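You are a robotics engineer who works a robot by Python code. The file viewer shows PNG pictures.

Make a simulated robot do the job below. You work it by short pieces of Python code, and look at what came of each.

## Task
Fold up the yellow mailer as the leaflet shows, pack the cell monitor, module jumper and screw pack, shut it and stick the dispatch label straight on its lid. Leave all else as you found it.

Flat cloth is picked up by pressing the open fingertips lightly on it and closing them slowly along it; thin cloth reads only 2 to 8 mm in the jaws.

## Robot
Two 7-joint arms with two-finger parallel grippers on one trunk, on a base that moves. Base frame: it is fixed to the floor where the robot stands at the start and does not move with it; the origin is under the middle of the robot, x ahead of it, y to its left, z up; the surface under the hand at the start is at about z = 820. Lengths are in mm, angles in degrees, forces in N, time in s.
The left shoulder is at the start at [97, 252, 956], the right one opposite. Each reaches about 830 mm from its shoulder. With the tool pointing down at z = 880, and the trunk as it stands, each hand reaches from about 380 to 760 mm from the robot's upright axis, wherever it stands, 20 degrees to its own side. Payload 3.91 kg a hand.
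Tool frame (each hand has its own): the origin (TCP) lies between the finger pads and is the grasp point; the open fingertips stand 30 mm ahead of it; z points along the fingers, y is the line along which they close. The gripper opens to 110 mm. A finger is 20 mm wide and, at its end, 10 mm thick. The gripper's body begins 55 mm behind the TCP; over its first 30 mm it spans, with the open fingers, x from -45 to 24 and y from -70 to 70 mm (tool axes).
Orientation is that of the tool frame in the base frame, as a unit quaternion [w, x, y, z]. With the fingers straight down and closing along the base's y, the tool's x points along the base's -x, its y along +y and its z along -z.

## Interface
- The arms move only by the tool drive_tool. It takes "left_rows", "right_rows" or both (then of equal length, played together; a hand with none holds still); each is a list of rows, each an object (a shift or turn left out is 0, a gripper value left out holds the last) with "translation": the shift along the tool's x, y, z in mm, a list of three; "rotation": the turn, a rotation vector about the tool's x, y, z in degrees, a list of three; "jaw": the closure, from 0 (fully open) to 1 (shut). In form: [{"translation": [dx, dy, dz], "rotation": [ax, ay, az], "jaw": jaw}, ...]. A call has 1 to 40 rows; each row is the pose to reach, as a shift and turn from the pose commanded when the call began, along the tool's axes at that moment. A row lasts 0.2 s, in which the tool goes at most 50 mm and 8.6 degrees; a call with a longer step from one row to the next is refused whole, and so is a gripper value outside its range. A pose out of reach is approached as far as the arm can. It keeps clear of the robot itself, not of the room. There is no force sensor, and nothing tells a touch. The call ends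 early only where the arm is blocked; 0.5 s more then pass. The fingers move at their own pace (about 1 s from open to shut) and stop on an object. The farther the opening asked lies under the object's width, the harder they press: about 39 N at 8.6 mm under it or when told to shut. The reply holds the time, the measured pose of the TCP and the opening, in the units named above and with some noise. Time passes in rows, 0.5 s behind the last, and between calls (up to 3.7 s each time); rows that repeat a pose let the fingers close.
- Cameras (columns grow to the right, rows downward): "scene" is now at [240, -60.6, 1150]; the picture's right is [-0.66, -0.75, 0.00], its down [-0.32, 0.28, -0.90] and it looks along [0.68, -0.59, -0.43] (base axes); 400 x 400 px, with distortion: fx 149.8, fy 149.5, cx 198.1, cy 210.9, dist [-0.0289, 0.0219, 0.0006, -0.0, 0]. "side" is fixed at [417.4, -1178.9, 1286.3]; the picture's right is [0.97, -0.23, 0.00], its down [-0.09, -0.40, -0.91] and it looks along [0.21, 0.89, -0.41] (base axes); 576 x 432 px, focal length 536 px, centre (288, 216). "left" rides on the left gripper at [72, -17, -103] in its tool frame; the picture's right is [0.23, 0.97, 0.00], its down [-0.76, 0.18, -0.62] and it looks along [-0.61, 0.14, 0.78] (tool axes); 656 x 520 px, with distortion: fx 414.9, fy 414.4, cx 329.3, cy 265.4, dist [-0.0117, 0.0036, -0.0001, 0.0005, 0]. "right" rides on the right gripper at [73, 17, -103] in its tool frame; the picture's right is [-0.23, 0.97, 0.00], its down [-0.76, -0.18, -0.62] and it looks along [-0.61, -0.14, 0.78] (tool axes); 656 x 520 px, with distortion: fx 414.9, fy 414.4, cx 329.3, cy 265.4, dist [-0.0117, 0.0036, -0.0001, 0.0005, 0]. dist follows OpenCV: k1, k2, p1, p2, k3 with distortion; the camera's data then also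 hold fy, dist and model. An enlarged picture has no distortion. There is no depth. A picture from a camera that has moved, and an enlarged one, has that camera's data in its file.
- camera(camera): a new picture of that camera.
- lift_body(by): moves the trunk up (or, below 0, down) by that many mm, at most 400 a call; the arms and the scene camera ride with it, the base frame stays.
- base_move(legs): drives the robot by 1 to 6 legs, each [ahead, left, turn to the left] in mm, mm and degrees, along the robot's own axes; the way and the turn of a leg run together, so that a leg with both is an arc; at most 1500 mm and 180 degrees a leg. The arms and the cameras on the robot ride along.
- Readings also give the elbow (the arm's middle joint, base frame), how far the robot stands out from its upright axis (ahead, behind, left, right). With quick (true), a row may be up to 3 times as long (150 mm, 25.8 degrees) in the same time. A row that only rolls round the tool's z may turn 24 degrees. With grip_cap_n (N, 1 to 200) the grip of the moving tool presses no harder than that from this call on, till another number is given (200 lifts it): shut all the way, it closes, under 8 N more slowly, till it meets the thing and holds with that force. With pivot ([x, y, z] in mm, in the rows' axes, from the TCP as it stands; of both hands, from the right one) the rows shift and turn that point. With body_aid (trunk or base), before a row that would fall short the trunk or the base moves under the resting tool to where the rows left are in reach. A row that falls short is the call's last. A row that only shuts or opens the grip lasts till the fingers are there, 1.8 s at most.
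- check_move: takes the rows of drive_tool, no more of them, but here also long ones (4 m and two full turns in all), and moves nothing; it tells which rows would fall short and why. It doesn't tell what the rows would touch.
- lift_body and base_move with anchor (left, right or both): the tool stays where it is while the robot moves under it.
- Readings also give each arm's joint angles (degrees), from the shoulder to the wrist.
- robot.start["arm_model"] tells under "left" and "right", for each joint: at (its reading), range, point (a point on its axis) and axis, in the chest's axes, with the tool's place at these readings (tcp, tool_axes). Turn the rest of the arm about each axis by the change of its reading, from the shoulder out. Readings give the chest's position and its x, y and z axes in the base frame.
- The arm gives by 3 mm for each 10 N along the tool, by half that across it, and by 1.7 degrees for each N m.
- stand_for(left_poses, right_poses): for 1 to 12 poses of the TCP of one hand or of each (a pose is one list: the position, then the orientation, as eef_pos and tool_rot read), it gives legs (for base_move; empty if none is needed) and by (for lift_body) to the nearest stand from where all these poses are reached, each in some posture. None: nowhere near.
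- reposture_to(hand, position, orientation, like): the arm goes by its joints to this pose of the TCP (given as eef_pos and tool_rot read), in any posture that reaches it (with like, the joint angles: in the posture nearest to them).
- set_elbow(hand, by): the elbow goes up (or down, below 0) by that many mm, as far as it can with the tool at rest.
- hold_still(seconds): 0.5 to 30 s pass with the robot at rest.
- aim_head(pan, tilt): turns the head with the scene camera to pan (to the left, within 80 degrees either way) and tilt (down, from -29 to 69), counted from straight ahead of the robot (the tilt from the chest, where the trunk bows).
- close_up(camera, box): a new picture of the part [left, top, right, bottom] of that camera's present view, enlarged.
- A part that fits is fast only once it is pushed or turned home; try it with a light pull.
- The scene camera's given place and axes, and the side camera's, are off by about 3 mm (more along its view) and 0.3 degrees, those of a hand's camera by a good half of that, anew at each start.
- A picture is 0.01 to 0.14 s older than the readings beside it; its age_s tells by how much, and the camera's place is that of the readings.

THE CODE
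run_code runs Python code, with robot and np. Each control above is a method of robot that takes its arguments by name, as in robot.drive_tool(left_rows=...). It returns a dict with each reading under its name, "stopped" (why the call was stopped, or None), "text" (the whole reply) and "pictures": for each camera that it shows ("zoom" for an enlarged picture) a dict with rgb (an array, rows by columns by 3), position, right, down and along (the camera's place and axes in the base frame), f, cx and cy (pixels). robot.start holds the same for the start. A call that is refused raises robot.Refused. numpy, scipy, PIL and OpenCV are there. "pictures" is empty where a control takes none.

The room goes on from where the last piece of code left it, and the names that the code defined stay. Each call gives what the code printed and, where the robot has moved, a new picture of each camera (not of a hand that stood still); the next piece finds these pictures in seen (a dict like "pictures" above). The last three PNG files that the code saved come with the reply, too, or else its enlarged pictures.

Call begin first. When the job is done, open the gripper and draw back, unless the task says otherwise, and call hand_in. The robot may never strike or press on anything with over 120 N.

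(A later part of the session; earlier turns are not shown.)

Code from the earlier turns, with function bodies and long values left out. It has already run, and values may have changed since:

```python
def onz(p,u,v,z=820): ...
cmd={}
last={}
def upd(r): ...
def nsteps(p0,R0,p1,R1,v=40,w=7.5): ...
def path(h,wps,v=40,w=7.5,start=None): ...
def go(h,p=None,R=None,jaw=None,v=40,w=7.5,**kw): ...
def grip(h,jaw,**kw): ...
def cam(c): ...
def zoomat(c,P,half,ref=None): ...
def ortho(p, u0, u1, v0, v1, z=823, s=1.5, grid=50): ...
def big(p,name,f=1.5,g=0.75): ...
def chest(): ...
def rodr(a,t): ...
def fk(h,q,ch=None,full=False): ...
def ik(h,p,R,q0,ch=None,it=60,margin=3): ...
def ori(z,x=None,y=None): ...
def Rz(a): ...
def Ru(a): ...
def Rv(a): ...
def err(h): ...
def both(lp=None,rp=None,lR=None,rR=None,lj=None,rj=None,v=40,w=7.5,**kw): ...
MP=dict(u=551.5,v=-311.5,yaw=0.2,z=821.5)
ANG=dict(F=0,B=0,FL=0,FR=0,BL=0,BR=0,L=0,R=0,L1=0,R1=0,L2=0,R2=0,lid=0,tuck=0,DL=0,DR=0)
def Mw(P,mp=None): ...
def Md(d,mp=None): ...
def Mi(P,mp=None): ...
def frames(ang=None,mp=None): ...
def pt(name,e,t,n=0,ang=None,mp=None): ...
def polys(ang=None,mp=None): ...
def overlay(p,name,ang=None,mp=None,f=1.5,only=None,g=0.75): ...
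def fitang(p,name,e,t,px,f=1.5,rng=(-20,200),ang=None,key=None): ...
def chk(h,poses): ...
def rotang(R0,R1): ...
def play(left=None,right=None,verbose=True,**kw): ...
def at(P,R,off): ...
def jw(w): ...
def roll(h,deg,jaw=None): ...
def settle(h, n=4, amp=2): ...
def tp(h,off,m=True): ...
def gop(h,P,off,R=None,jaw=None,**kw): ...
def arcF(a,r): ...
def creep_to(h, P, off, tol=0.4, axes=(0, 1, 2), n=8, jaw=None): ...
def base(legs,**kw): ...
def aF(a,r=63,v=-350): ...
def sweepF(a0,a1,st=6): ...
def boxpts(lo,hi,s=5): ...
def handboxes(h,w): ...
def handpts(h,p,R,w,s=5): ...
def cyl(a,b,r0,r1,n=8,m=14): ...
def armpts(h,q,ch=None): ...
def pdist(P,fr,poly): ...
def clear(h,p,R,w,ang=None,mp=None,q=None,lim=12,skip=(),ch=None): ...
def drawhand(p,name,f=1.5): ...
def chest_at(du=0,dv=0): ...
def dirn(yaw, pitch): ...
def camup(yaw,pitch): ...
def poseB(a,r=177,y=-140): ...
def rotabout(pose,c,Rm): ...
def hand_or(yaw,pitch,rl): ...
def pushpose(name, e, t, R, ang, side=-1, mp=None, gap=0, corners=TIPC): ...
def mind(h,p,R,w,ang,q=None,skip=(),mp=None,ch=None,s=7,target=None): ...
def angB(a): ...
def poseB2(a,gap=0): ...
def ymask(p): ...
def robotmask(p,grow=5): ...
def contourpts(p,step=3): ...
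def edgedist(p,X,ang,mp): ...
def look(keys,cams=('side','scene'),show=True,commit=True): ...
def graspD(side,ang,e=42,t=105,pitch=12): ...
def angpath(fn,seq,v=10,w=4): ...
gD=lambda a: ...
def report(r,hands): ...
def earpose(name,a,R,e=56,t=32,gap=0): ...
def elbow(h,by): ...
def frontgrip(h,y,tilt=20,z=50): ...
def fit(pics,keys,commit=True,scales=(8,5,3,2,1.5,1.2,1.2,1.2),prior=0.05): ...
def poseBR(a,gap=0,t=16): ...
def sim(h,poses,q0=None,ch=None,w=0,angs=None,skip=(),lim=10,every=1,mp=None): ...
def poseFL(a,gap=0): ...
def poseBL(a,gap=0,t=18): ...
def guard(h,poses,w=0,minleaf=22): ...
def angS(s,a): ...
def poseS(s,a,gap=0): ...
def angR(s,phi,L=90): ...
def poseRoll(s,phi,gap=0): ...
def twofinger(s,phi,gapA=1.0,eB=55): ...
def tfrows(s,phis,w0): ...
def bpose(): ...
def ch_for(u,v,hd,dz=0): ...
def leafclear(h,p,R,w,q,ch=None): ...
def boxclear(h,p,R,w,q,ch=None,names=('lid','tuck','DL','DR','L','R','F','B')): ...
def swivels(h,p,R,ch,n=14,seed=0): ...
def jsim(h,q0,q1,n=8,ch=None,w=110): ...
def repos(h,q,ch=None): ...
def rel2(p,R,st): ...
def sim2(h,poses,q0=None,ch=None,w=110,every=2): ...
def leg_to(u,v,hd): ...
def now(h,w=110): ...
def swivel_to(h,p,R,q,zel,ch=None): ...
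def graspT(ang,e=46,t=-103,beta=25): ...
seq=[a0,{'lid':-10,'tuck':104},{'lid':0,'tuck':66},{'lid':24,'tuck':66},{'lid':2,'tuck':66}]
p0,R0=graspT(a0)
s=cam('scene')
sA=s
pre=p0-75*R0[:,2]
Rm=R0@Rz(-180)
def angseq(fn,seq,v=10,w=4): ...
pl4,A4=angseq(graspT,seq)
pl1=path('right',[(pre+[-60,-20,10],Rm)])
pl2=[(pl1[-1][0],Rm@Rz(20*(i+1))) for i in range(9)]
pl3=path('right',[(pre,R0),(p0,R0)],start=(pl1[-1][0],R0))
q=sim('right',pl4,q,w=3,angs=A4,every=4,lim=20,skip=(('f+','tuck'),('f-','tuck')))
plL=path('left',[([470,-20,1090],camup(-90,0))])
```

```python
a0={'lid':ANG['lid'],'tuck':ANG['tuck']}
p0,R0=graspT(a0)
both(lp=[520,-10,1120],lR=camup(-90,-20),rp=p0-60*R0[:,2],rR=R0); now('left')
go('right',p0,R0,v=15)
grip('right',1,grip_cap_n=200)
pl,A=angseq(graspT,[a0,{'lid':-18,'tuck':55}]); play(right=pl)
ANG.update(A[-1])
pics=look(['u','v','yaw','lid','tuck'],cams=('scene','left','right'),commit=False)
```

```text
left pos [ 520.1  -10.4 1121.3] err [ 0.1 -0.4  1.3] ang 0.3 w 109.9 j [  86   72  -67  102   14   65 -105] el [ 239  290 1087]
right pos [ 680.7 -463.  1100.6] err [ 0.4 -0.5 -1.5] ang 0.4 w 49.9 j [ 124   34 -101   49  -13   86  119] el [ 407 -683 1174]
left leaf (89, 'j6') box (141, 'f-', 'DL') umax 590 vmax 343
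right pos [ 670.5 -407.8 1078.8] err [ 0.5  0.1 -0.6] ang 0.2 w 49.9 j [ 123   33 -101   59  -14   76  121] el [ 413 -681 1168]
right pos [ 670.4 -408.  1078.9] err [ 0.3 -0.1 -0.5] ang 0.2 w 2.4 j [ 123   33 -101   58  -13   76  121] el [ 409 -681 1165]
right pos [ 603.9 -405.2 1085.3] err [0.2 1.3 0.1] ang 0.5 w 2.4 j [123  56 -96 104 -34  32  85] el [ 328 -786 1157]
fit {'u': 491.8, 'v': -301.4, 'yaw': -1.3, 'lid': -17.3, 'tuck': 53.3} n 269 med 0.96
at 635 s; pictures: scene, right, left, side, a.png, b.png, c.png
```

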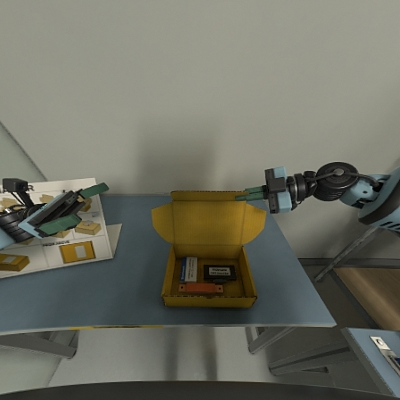

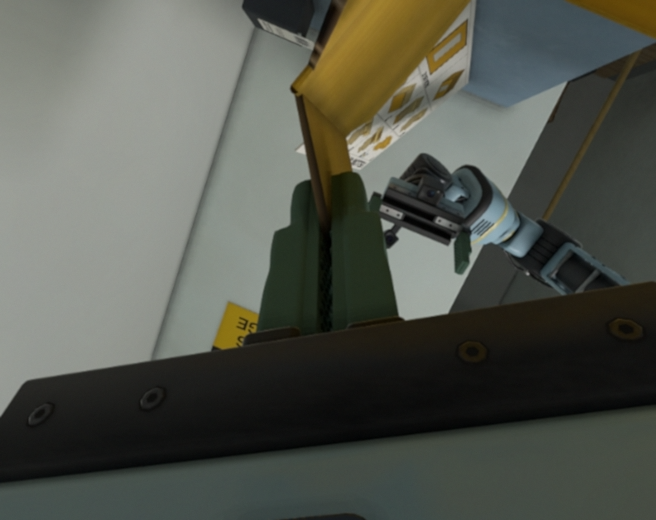

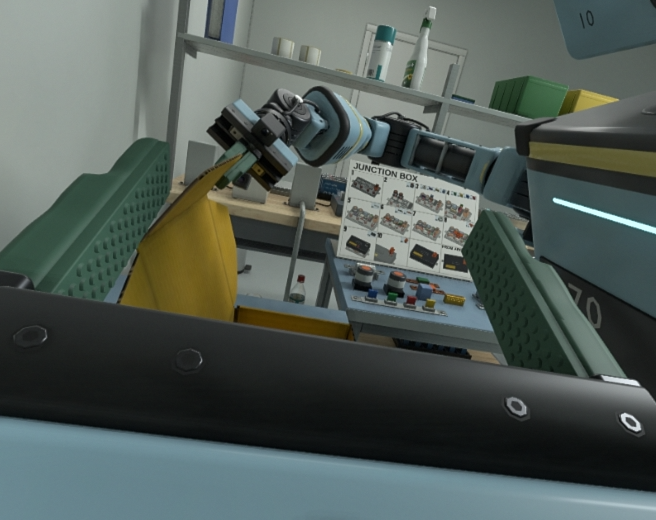

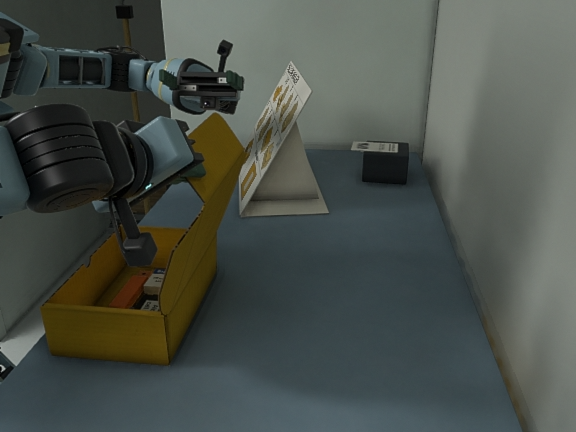

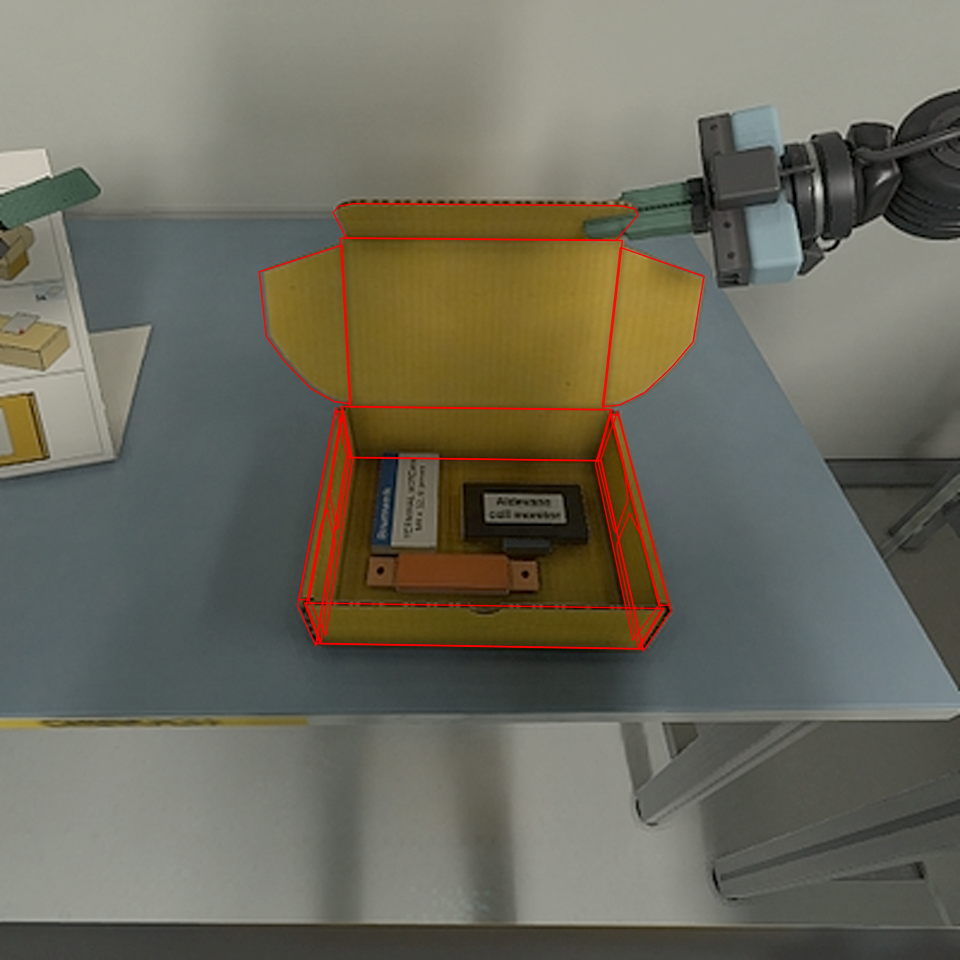

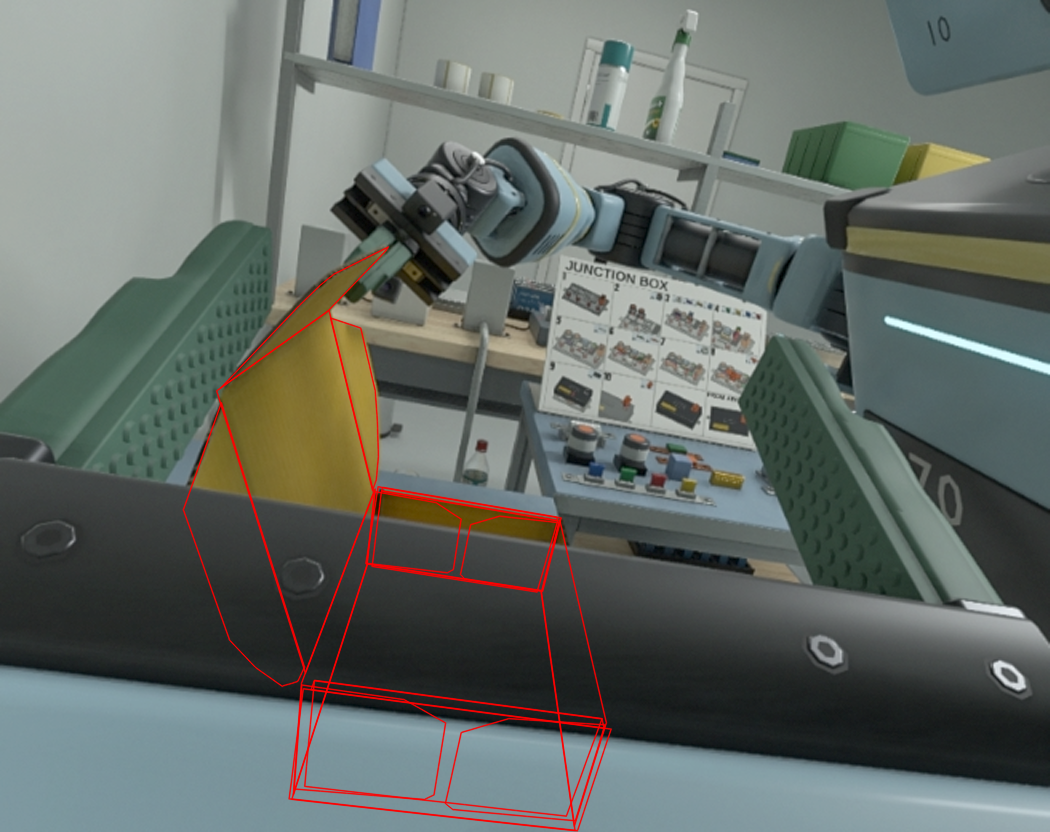

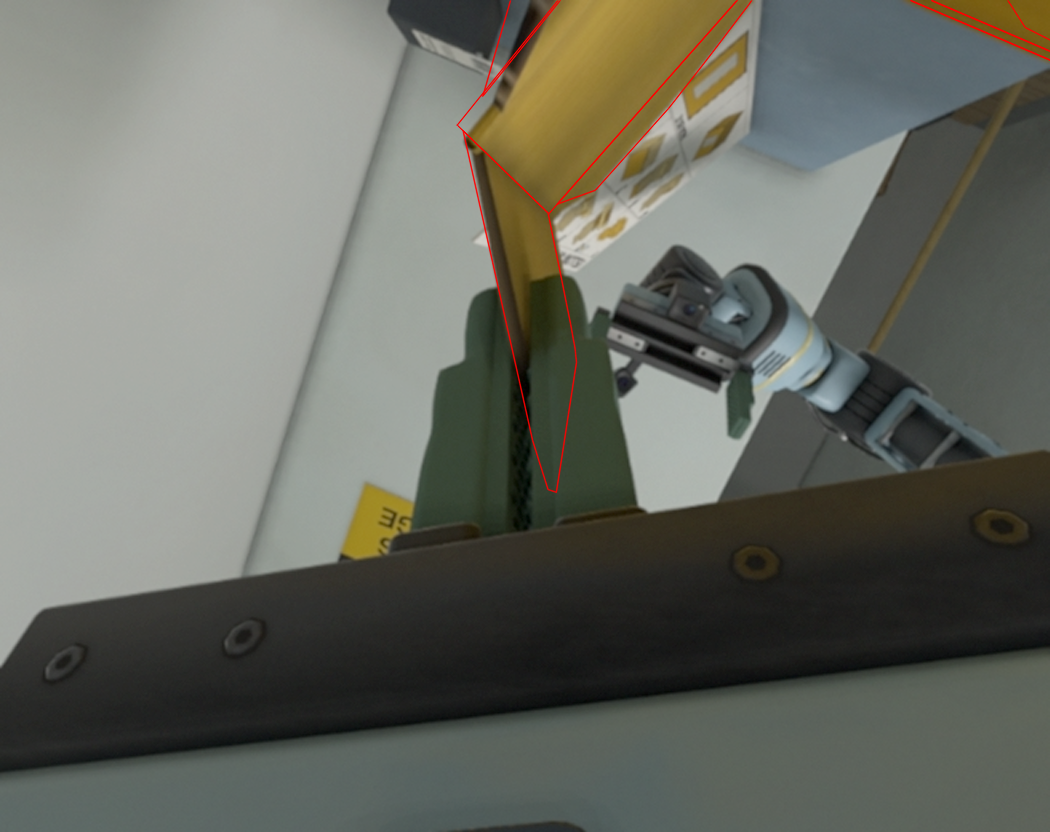

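```python
pl,A=angseq(graspT,[{'lid':-18,'tuck':55},{'lid':-10,'tuck':105}]); play(right=pl)
ANG.update(A[-1])
pics=look(['u','v','yaw','lid','tuck'],cams=('scene','left','right'),commit=False)
```

```text
right pos [ 560.6 -405.7 1052.3] err [-2.  -0.   0.6] ang 0.5 w 2.4 j [ 74  60 -56 120 -40  14  20] el [ 267 -801 1028]
fit {'u': 491.1, 'v': -302.9, 'yaw': -0.7, 'lid': -9.8, 'tuck': 104.2} n 457 med 0.75
at 639 s; pictures: scene, right, side, a.png, b.png, c.png
```

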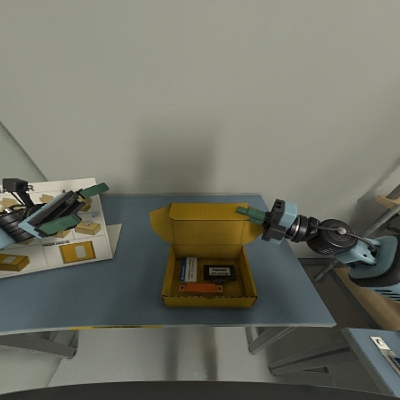

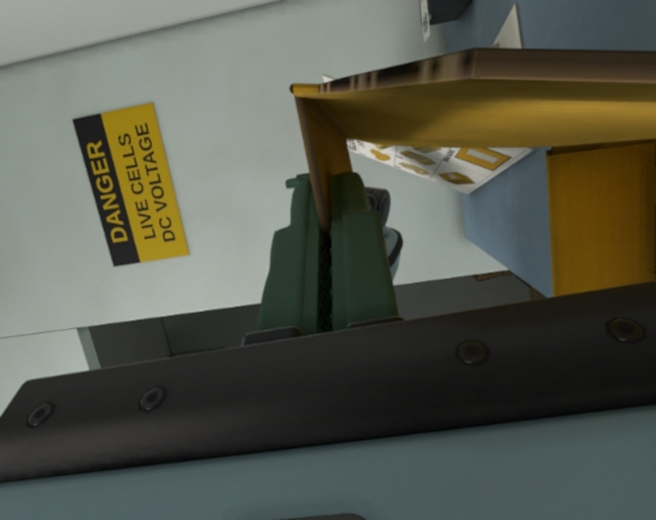

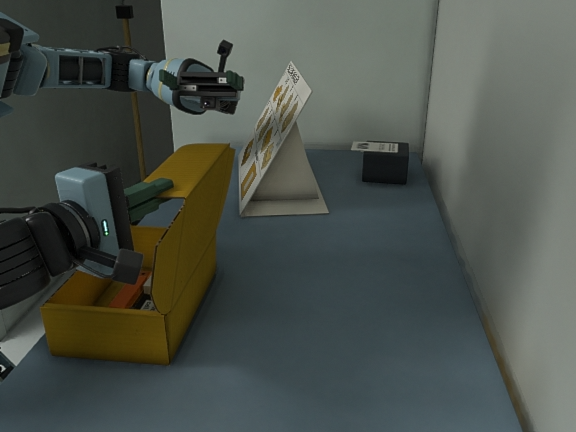

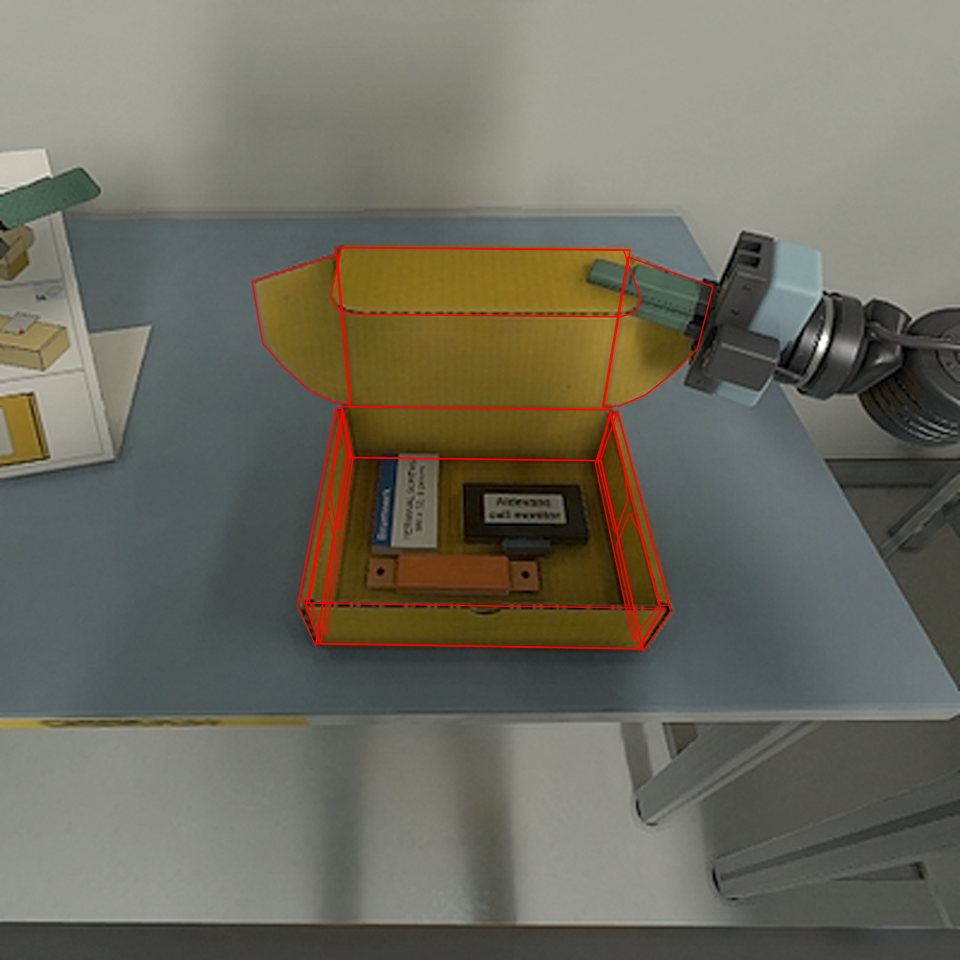

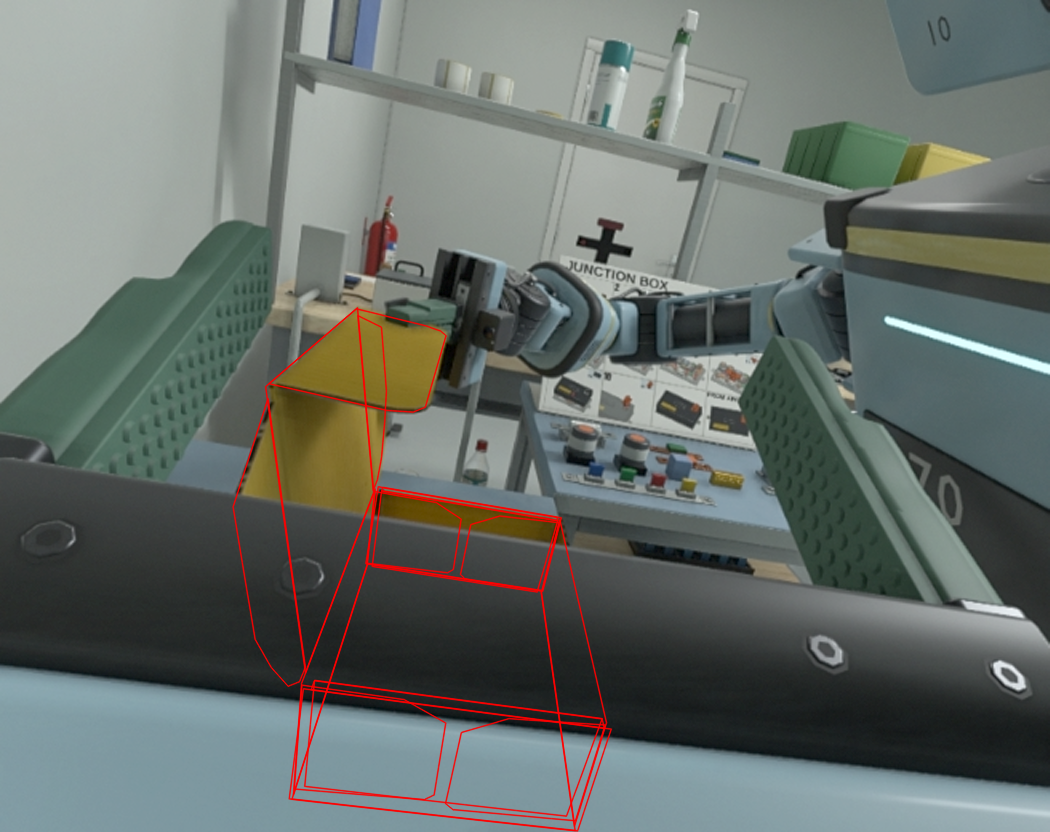

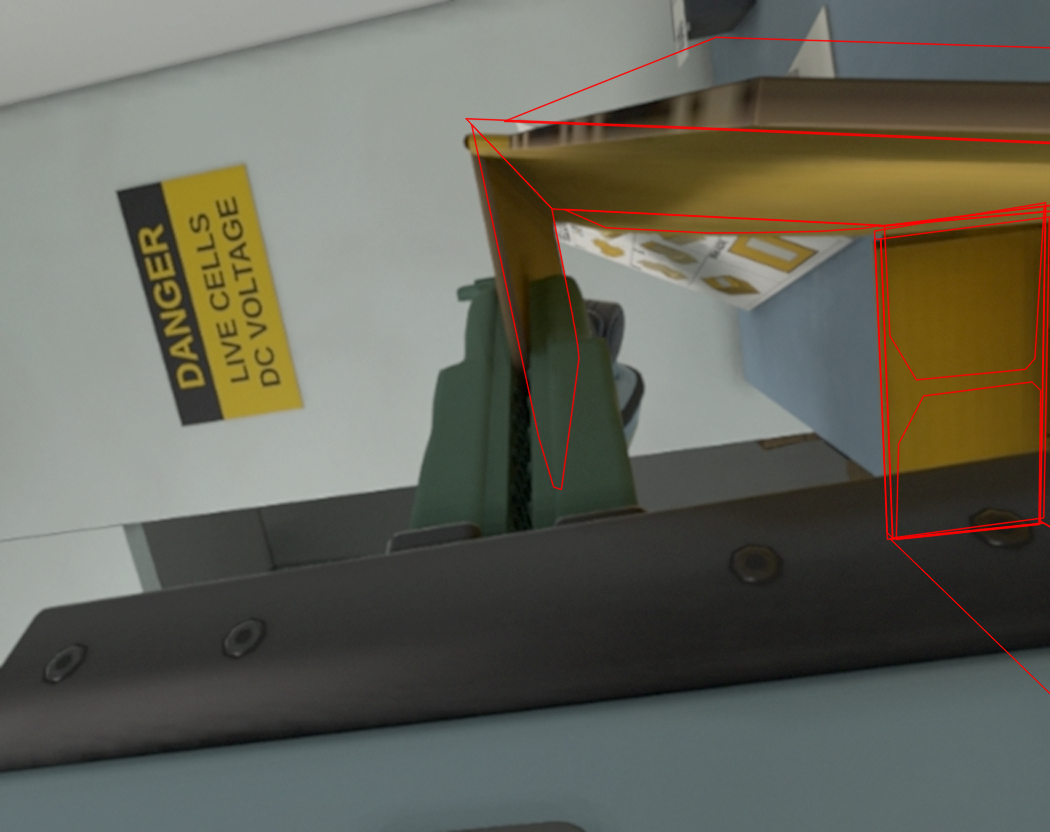

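```python
pl,A=angseq(graspT,[{'lid':-10,'tuck':105},{'lid':0,'tuck':76},{'lid':24,'tuck':76},{'lid':4,'tuck':74}]); 
sim('right',pl,w=3,angs=A,every=6,lim=12,skip=(('f+','tuck'),('f-','tuck')))
play(right=pl)
grip('right',jw(50))
p,R=cmd['right']; go('right',p-90*R[:,2],R,v=20)
ANG.update({'lid':2,'tuck':70})
pics=look(['u','v','yaw','lid','tuck','DL','DR'],cams=('scene','left','right'))
```

```text
0 [ 559. -406. 1054.] e0 [ 78  61 -60 120 -41  12  24] el [ 268 -804 1037] [] 
6 [ 540. -405. 1068.] e0 [101  67 -81 125 -42   8  46] el [ 268 -818 1100] [] 
12 [ 494. -404. 1055.] e0 [ 76  70 -62 134 -45   4  29] el [ 232 -827 1059] [] 
18 [ 493. -404. 1055.] e0 [ 77  70 -63 134 -45   4  30] el [ 231 -827 1060] [] 
22 [ 525. -405. 1069.] e0 [103  69 -84 128 -42   7  47] el [ 261 -823 1107] [] 
right pos [ 525.5 -406.2 1068.5] err [ 0.1 -1.3 -0.4] ang 0.2 w 2.4 j [102  69 -83 128 -42   7  46] el [ 261 -822 1103]
right pos [ 526.2 -405.3 1069.5] err [ 0.8 -0.4  0.6] ang 0.3 w 49.9 j [102  69 -84 128 -41   7  46] el [ 260 -824 1106]
right pos [ 486.7 -485.9 1080.4] err [-0.2 -0.2  1.9] ang 0.3 w 49.9 j [ 80  86 -60 132 -16  20  22] el [ 169 -856 1120]
fit {'u': 488.2, 'v': -299.9, 'yaw': -0.3, 'lid': 2.4, 'tuck': 67.3, 'DL': 3.7, 'DR': 11.5} n 442 med 1.09
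at 646 s; pictures: scene, right, side, a.png, b.png, c.png
```

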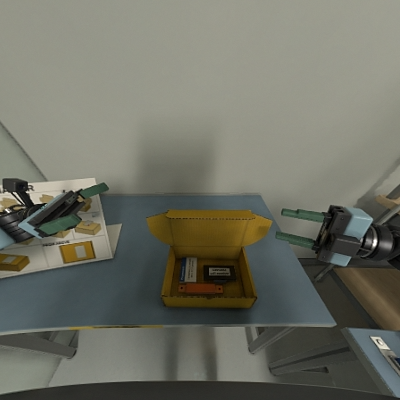

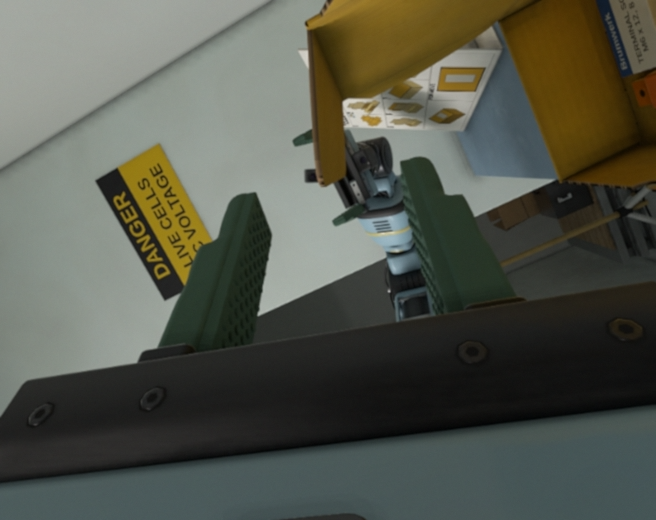

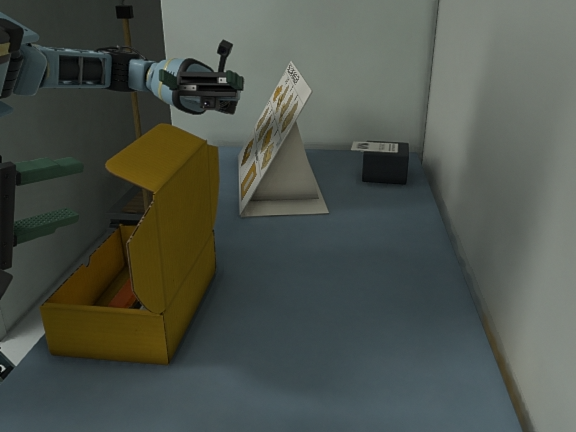

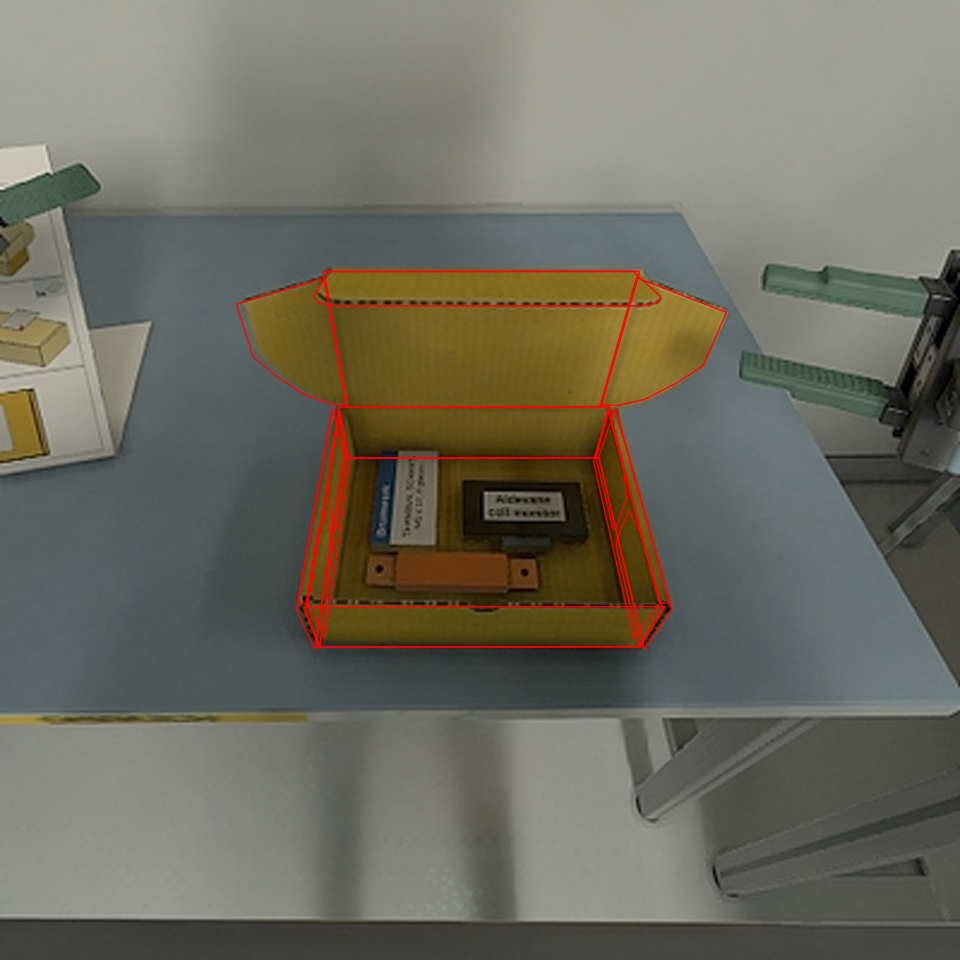

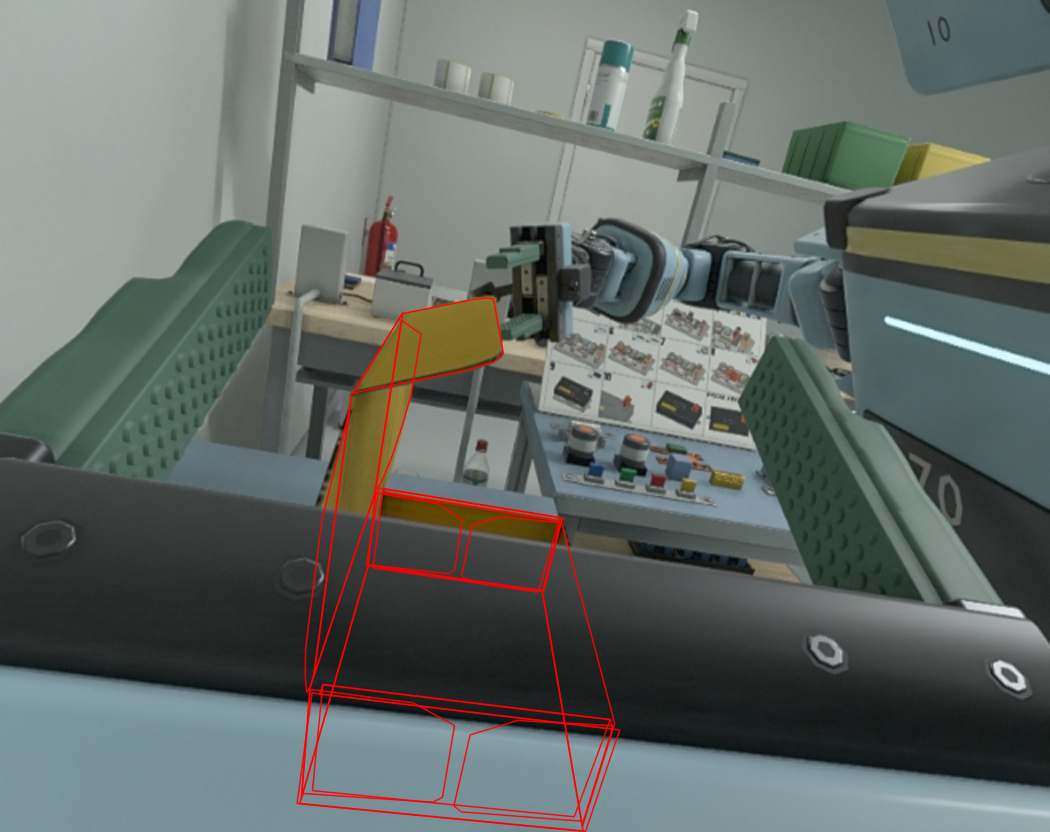

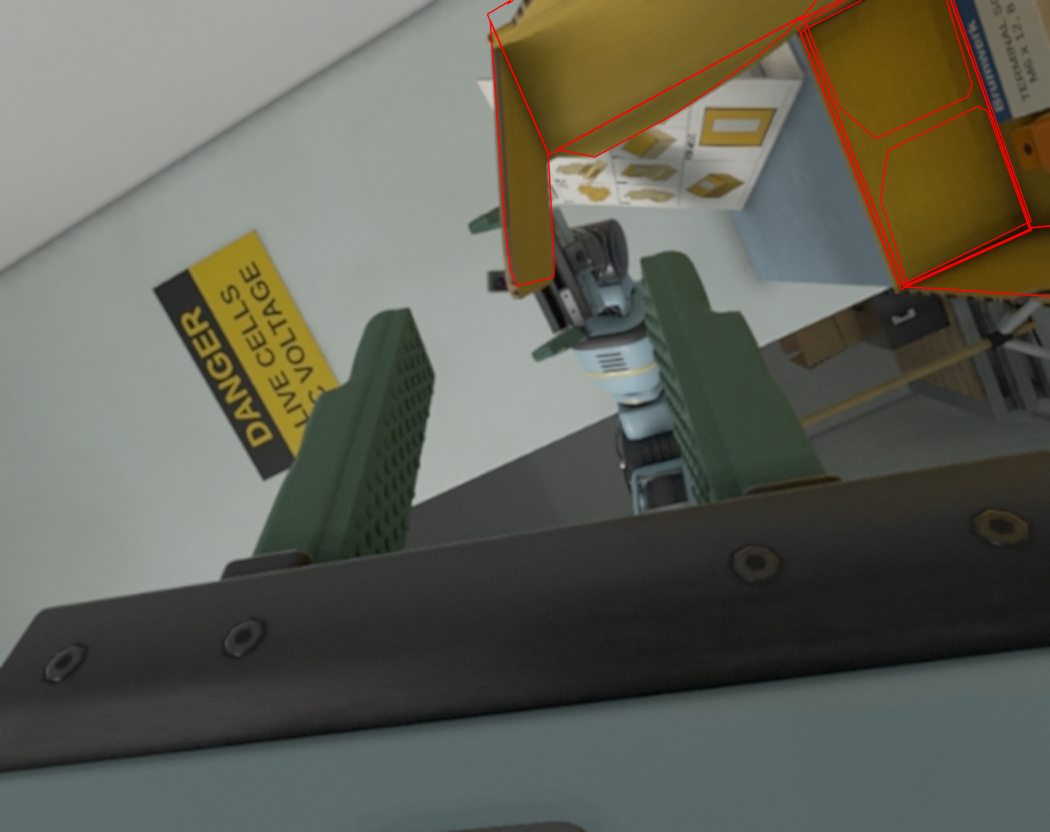

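```python
MP.update(u=491,v=-301.8,yaw=-1.2)
both(lp=[500,-30,1100],lR=camup(-90,30),rp=[500,-560,1100],rR=camup(90,30))
base([leg_to(5,-285,0)])
pics=look(['u','v','yaw','B','lid','tuck','DL','DR'],cams=('side','scene'))
gL=lambda a: graspD('L',a,48,100,40); gR=lambda a: graspD('R',a,48,100,40)
a0={k:ANG[k] for k in('lid','DL','DR')}
seq=[a0,{'lid':3,'DL':93,'DR':93},{'lid':42,'DL':93,'DR':93}]
for h,g,nm in(('left',gL,'DL'),('right',gR,'DR')):
    p0,R0=g(a0); pl=path(h,[(p0-80*R0[:,2],R0),(p0,R0)]); print(h); q=sim(h,pl,w=40,every=4,lim=15)
    pl,A=angseq(g,seq); sim(h,pl,q,w=3,angs=A,every=4,lim=20,skip=(('f+',nm),('f-',nm)))
```

```text
left pos [ 499.2  -31.2 1100.2] err [-0.8 -1.2  0.2] ang 0.2 w 109.9 j [112  74 -75 111 -38  65 -60] el [ 242  293 1137]
right pos [ 500.  -561.  1099.6] err [ 0.  -1.  -0.4] ang 0.5 w 49.9 j [ 88  73 -45 105 -41  77 -60] el [ 230 -835 1102]
base None [  11.2 -284.8    0. ] -19.6 []
fit {'u': 489.9, 'v': -300.4, 'yaw': -0.9, 'B': 89.7, 'lid': -0.2, 'tuck': 66.6, 'DL': 2.3, 'DR': 7.0} n 372 med 0.52
left
0 [ 480.  -52. 1089.] e0 [113  69 -76 106 -41  66 -59] el [ 219  268 1135] [] (172, 'body')
4 [ 573. -109. 1024.] e0 [112  50 -82  88 -52  65 -58] el [ 310  201 1123] [] (98, 'j6')
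5 [ 573. -140.  999.] e0 [110  46 -83  88 -54  60 -57] el [ 322  188 1113] [] (97, 'j6')
0 [ 570. -140.  999.] e0 [111  48 -84  92 -57  56 -52] el [ 315  196 1115] ['f+/lid 16', 'f-/lid 16', 'body/DL 18'] (109, 'j6')
4 [ 556. -143.  998.] e0 [115  54 -91 106 -72  41 -26] el [ 293  218 1132] ['f+/lid 16', 'f-/lid 16', 'body/DL 18'] (142, 'body')
8 [ 543. -149.  998.] e0 [ 121   55  -99  118 -103   35   16] el [ 286  224 1149] ['f+/lid 16', 'f-/lid 16', 'body/DL 18'] (167, 'body')
12 [ 533. -159.  998.] e0 [ 118   53  -95  126 -131   48   52] el [ 297  214 1140] ['f+/lid 17', 'f-/lid 17', 'body/DL 18'] (192, 'body')
16 [ 526. -170.  997.] e0 [ 115   46  -93  130 -143   67   74] el [ 325  186 1130] ['f+/lid 17', 'f-/lid 17', 'body/DL 18'] (221, 'body')
20 [ 522. -183.  996.] e0 [ 114   36  -93  129 -147   87   90] el [ 358  140 1124] ['f+/lid 17', 'f-/lid 17', 'body/DL 18'] (250, 'f-')
24 [ 508. -189.  988.] e0 [ 112   31  -97  131 -158   99  101] el [ 372  112 1110] ['f+/lid 16', 'f-/lid 17', 'body/DL 18'] (238, 'elbow')
28 [ 486. -189.  967.] e0 [ 138    9 -137  134 -161  102  145] el [ 389   -2 1239] ['f+/lid 16', 'f-/lid 17', 'body/DL 18'] (257, 'f-')
30 [ 478. -189.  955.] e4 [ 137   -1 -144  132 -161  110  155] el [ 392  -54 1230] ['f+/lid 16', 'f-/lid 17', 'body/F 15', 'body/FL 18', 'body/DL 18', 'body/L 15', 'body/L1 16', 'body/L2 16'] (256, 'f-')
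31 [ 474. -189.  948.] e14 [ 135   -2 -144  131 -161  112  156] el [ 394  -60 1222] ['f+/lid 16', 'f-/lid 17', 'body/F 6', 'body/FL 8', 'body/DL 18', 'body/L 5', 'body/L1 8', 'body/L2 8'] (256, 'body')
32 [ 471. -189.  941.] e28 [ 135   -2 -144  129 -161  112  156] el [ 395  -63 1218] ['f+/lid 16', 'f-/lid 17', 'body/F 4', 'body/FL 5', 'body/DL 18', 'body/L 3', 'body/L1 7', 'body/L2 7'] (253, 'body')
right
0 [ 479. -561. 1088.] e0 [ 90  69 -47 102 -47  77 -56] el [ 207 -838 1092] [] 
4 [ 560. -494. 1024.] e0 [ 94  53 -56  94 -67  71 -48] el [ 282 -786 1068] [] 
5 [ 564. -463.  999.] e0 [ 92  49 -58  94 -70  67 -46] el [ 293 -773 1056] [] 
0 [ 561. -463.  999.] e0 [ 92  51 -59  98 -72  64 -41] el [ 285 -779 1057] ['f+/lid 16', 'f-/lid 16', 'body/DR 18'] 
4 [ 548. -459.  998.] e0 [ 92  56 -61 110 -87  53 -17] el [ 264 -799 1065] ['f+/lid 16', 'f-/lid 16', 'body/DR 18'] 
8 [ 537. -452.  998.] e0 [  92   58  -64  121 -110   51   13] el [ 257 -805 1067] ['f+/lid 16', 'f-/lid 16', 'body/DR 18'] 
12 [ 528. -442.  998.] e0 [  90   55  -64  128 -131   61   40] el [ 268 -793 1056] ['f+/lid 17', 'f-/lid 17', 'body/DR 18'] 
16 [ 521. -431.  997.] e0 [  90   48  -65  132 -145   78   59] el [ 295 -764 1039] ['f+/lid 17', 'f-/lid 17', 'body/DR 18'] 
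20 [ 518. -419.  996.] e0 [  90   38  -67  132 -154   96   72] el [ 326 -721 1025] ['f+/lid 17', 'f-/lid 17', 'body/DR 18'] 
24 [ 505. -412.  988.] e0 [ 107   36  -93  134 -161  100   97] el [ 353 -710 1091] ['f+/lid 17', 'f-/lid 16', 'body/DR 18'] 
28 [ 483. -412.  967.] e0 [ 141    9 -143  137 -161  101  150] el [ 382 -573 1256] ['f+/lid 17', 'f-/lid 16', 'body/DR 18'] 
29 [ 478. -412.  961.] e5 [ 139    6 -144  136 -161  107  153] el [ 388 -554 1244] ['f+/lid 17', 'f-/lid 16', 'body/DR 18'] 
30 [ 474. -412.  955.] e12 [ 136    4 -144  135 -161  112  155] el [ 393 -541 1228] ['f+/lid 17', 'f-/lid 16', 'body/F 15', 'body/FR 18', 'body/DR 18', 'body/R 15', 'body/R1 16', 'body/R2 16'] 
31 [ 471. -412.  948.] e23 [ 136    3 -144  134 -161  112  155] el [ 394 -538 1225] ['f+/lid 17', 'f-/lid 16', 'body/F 6', 'body/FR 8', 'body/DR 18', 'body/R 5', 'body/R1 8', 'body/R2 8'] 
32 [ 468. -412.  941.] e37 [ 135    3 -144  132 -161  112  155] el [ 395 -535 1221] ['f+/lid 17', 'f-/lid 16', 'body/F 4', 'body/FR 5', 'body/DR 18', 'body/R 3', 'body/R1 7', 'body/R2 7']
at 652 s; pictures: scene, right, left, side, a.png, b.png
```

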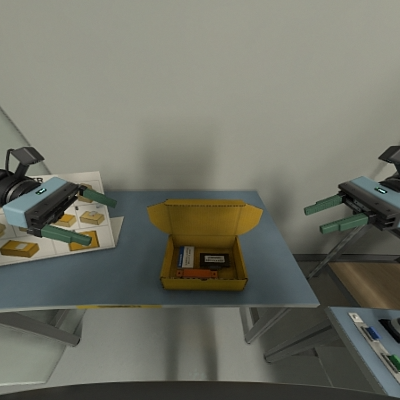

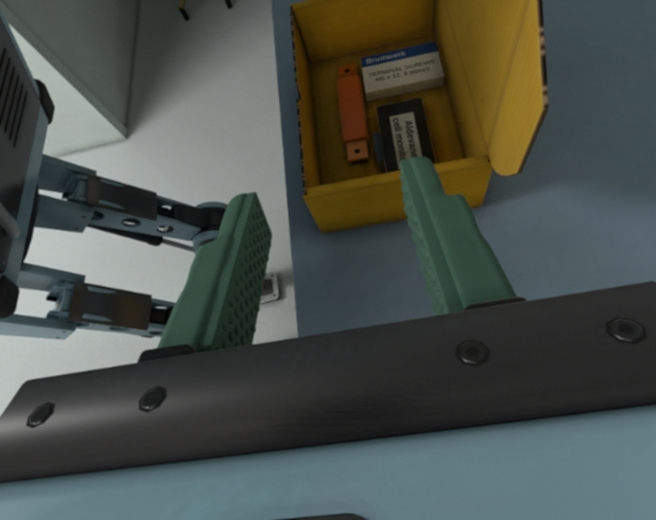

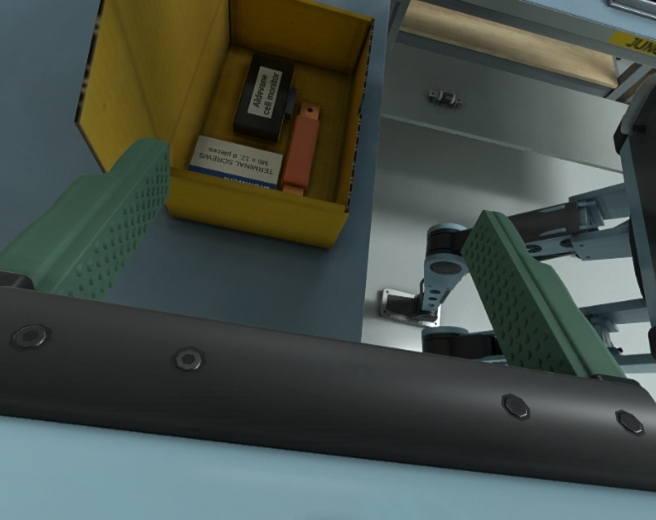

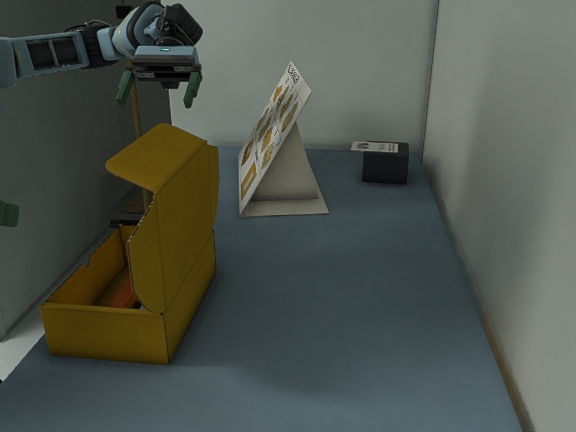

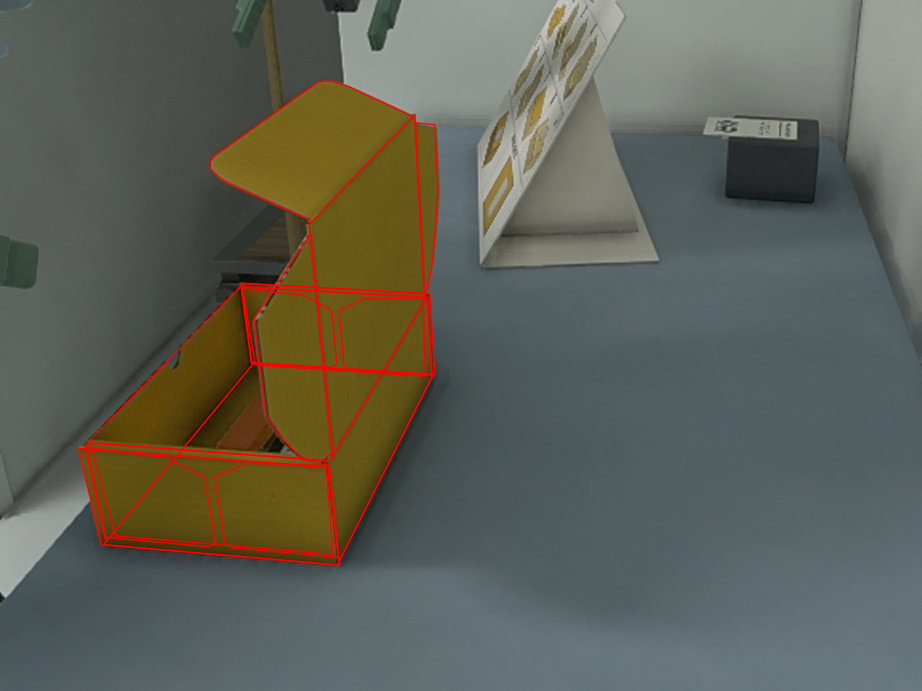

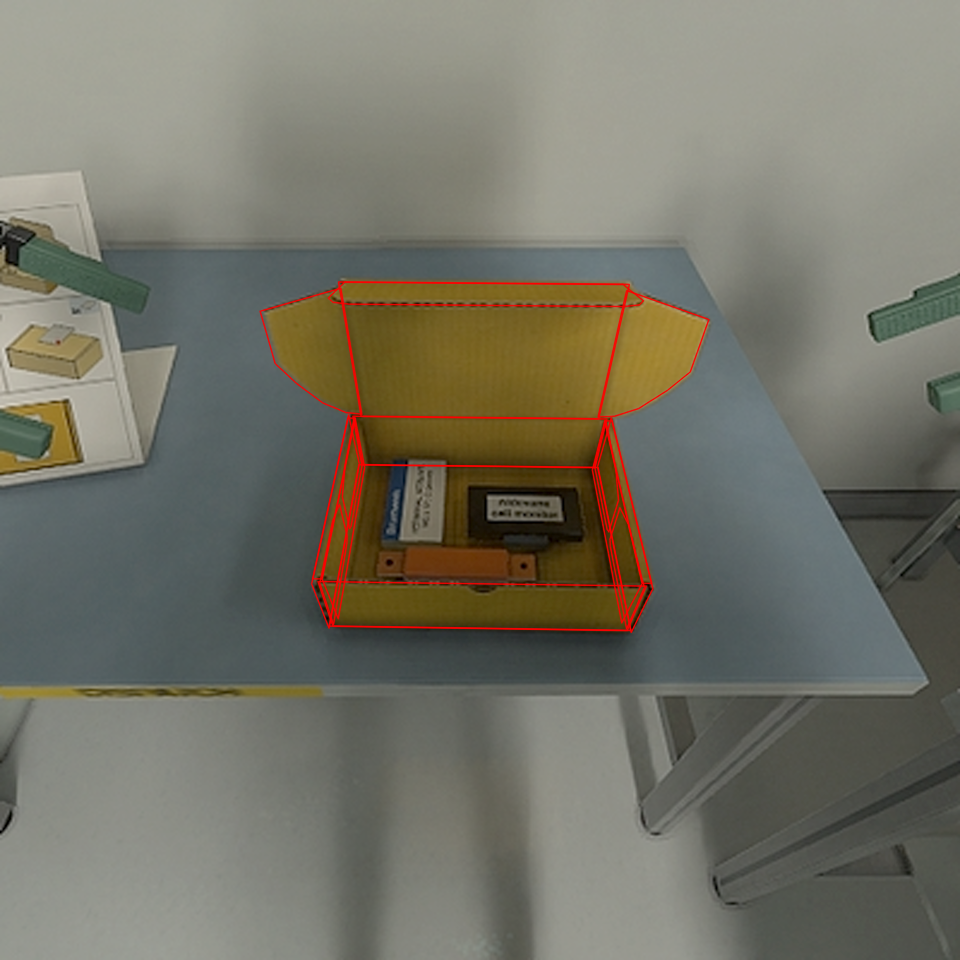

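```python
seq=[a0,{'lid':3,'DL':93,'DR':93},{'lid':40,'DL':93,'DR':93}]
for ub,e,t,pit in((-60,48,104,46),(-100,48,104,46),(-100,50,104,52)):
    ch=ch_for(ub,-300,0); gR=lambda a: graspD('R',a,e,t,pit)
    print(ub,e,t,pit); p0,R0=gR(a0); q,_=ik('right',p0-80*R0[:,2],R0,last['right_joint angles'],ch); print(_)
    pl,A=angseq(gR,seq); sim('right',pl,q,ch,w=3,angs=A,every=6,lim=16,skip=(('f+','DR'),('f-','DR')))
```

```text
-60 48 104 46
0.03939175636962939
0 [ 561. -463. 1003.] e0 [100  38 -61  78 -77  73 -45] el [ 271 -736 1070] [] 
6 [ 542. -455. 1002.] e0 [ 99  45 -65  98 -95  60  -9] el [ 245 -769 1072] [] 
12 [ 527. -442. 1002.] e0 [  99   45  -68  110 -121   64   31] el [ 247 -766 1071] [] 
18 [ 519. -425. 1001.] e0 [  99   37  -70  115 -140   82   61] el [ 273 -729 1062] [] 
24 [ 504. -412.  992.] e0 [  97   31  -75  118 -157   94   79] el [ 286 -699 1047] [] 
30 [ 474. -412.  961.] e0 [ 142    8 -144  125 -161   90  149] el [ 311 -579 1258] [] 
31 [ 470. -412.  954.] e7 [ 140    6 -144  124 -161   95  150] el [ 316 -567 1245] [] 
32 [ 467. -412.  948.] e15 [ 137    4 -144  123 -161  100  151] el [ 321 -556 1232] ['body/F 14', 'body/R 13'] 
-100 48 104 46
0.00885427836883012
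0 [ 561. -463. 1003.] e0 [102  31 -61  63 -77  76 -52] el [ 253 -702 1079] [] 
6 [ 542. -455. 1002.] e0 [101  40 -65  87 -93  60 -16] el [ 225 -745 1075] [] 
12 [ 527. -442. 1002.] e0 [ 101   41  -69  101 -119   61   26] el [ 222 -749 1077] [] 
18 [ 519. -425. 1001.] e0 [ 101   35  -71  105 -138   77   57] el [ 242 -717 1070] [] 
24 [ 504. -412.  992.] e0 [  99   30  -75  109 -155   88   77] el [ 252 -691 1056] [] 
30 [ 474. -412.  961.] e2 [ 141    8 -144  117 -161   83  146] el [ 272 -583 1255] [] 
31 [ 470. -412.  954.] e10 [ 139    6 -144  116 -161   88  147] el [ 276 -572 1244] [] 
32 [ 467. -412.  948.] e18 [ 137    5 -144  115 -161   92  148] el [ 281 -561 1233] ['body/F 14', 'body/R 13'] 
-100 50 104 52
0.01760558608894793
0 [ 560. -465. 1003.] e0 [105  30 -63  63 -80  79 -50] el [ 258 -695 1090] [] 
6 [ 541. -457. 1002.] e0 [103  38 -66  85 -94  67 -14] el [ 234 -735 1084] [] 
12 [ 526. -443. 1002.] e0 [ 104   39  -70   98 -114   67   24] el [ 231 -740 1086] [] 
18 [ 517. -425. 1001.] e0 [ 104   33  -73  102 -131   79   55] el [ 249 -711 1084] [] 
24 [ 502. -412.  992.] e0 [ 103   30  -77  107 -147   88   76] el [ 257 -690 1072] ['body/tuck 10'] 
30 [ 472. -412.  960.] e0 [ 136   18 -134  118 -161   81  133] el [ 272 -633 1228] ['body/tuck 10'] 
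32 [ 465. -411.  947.] e8 [ 139    7 -144  117 -161   86  147] el [ 277 -575 1242] ['body/tuck 10']
at 652 s; pictures: none, as the robot has not moved
```

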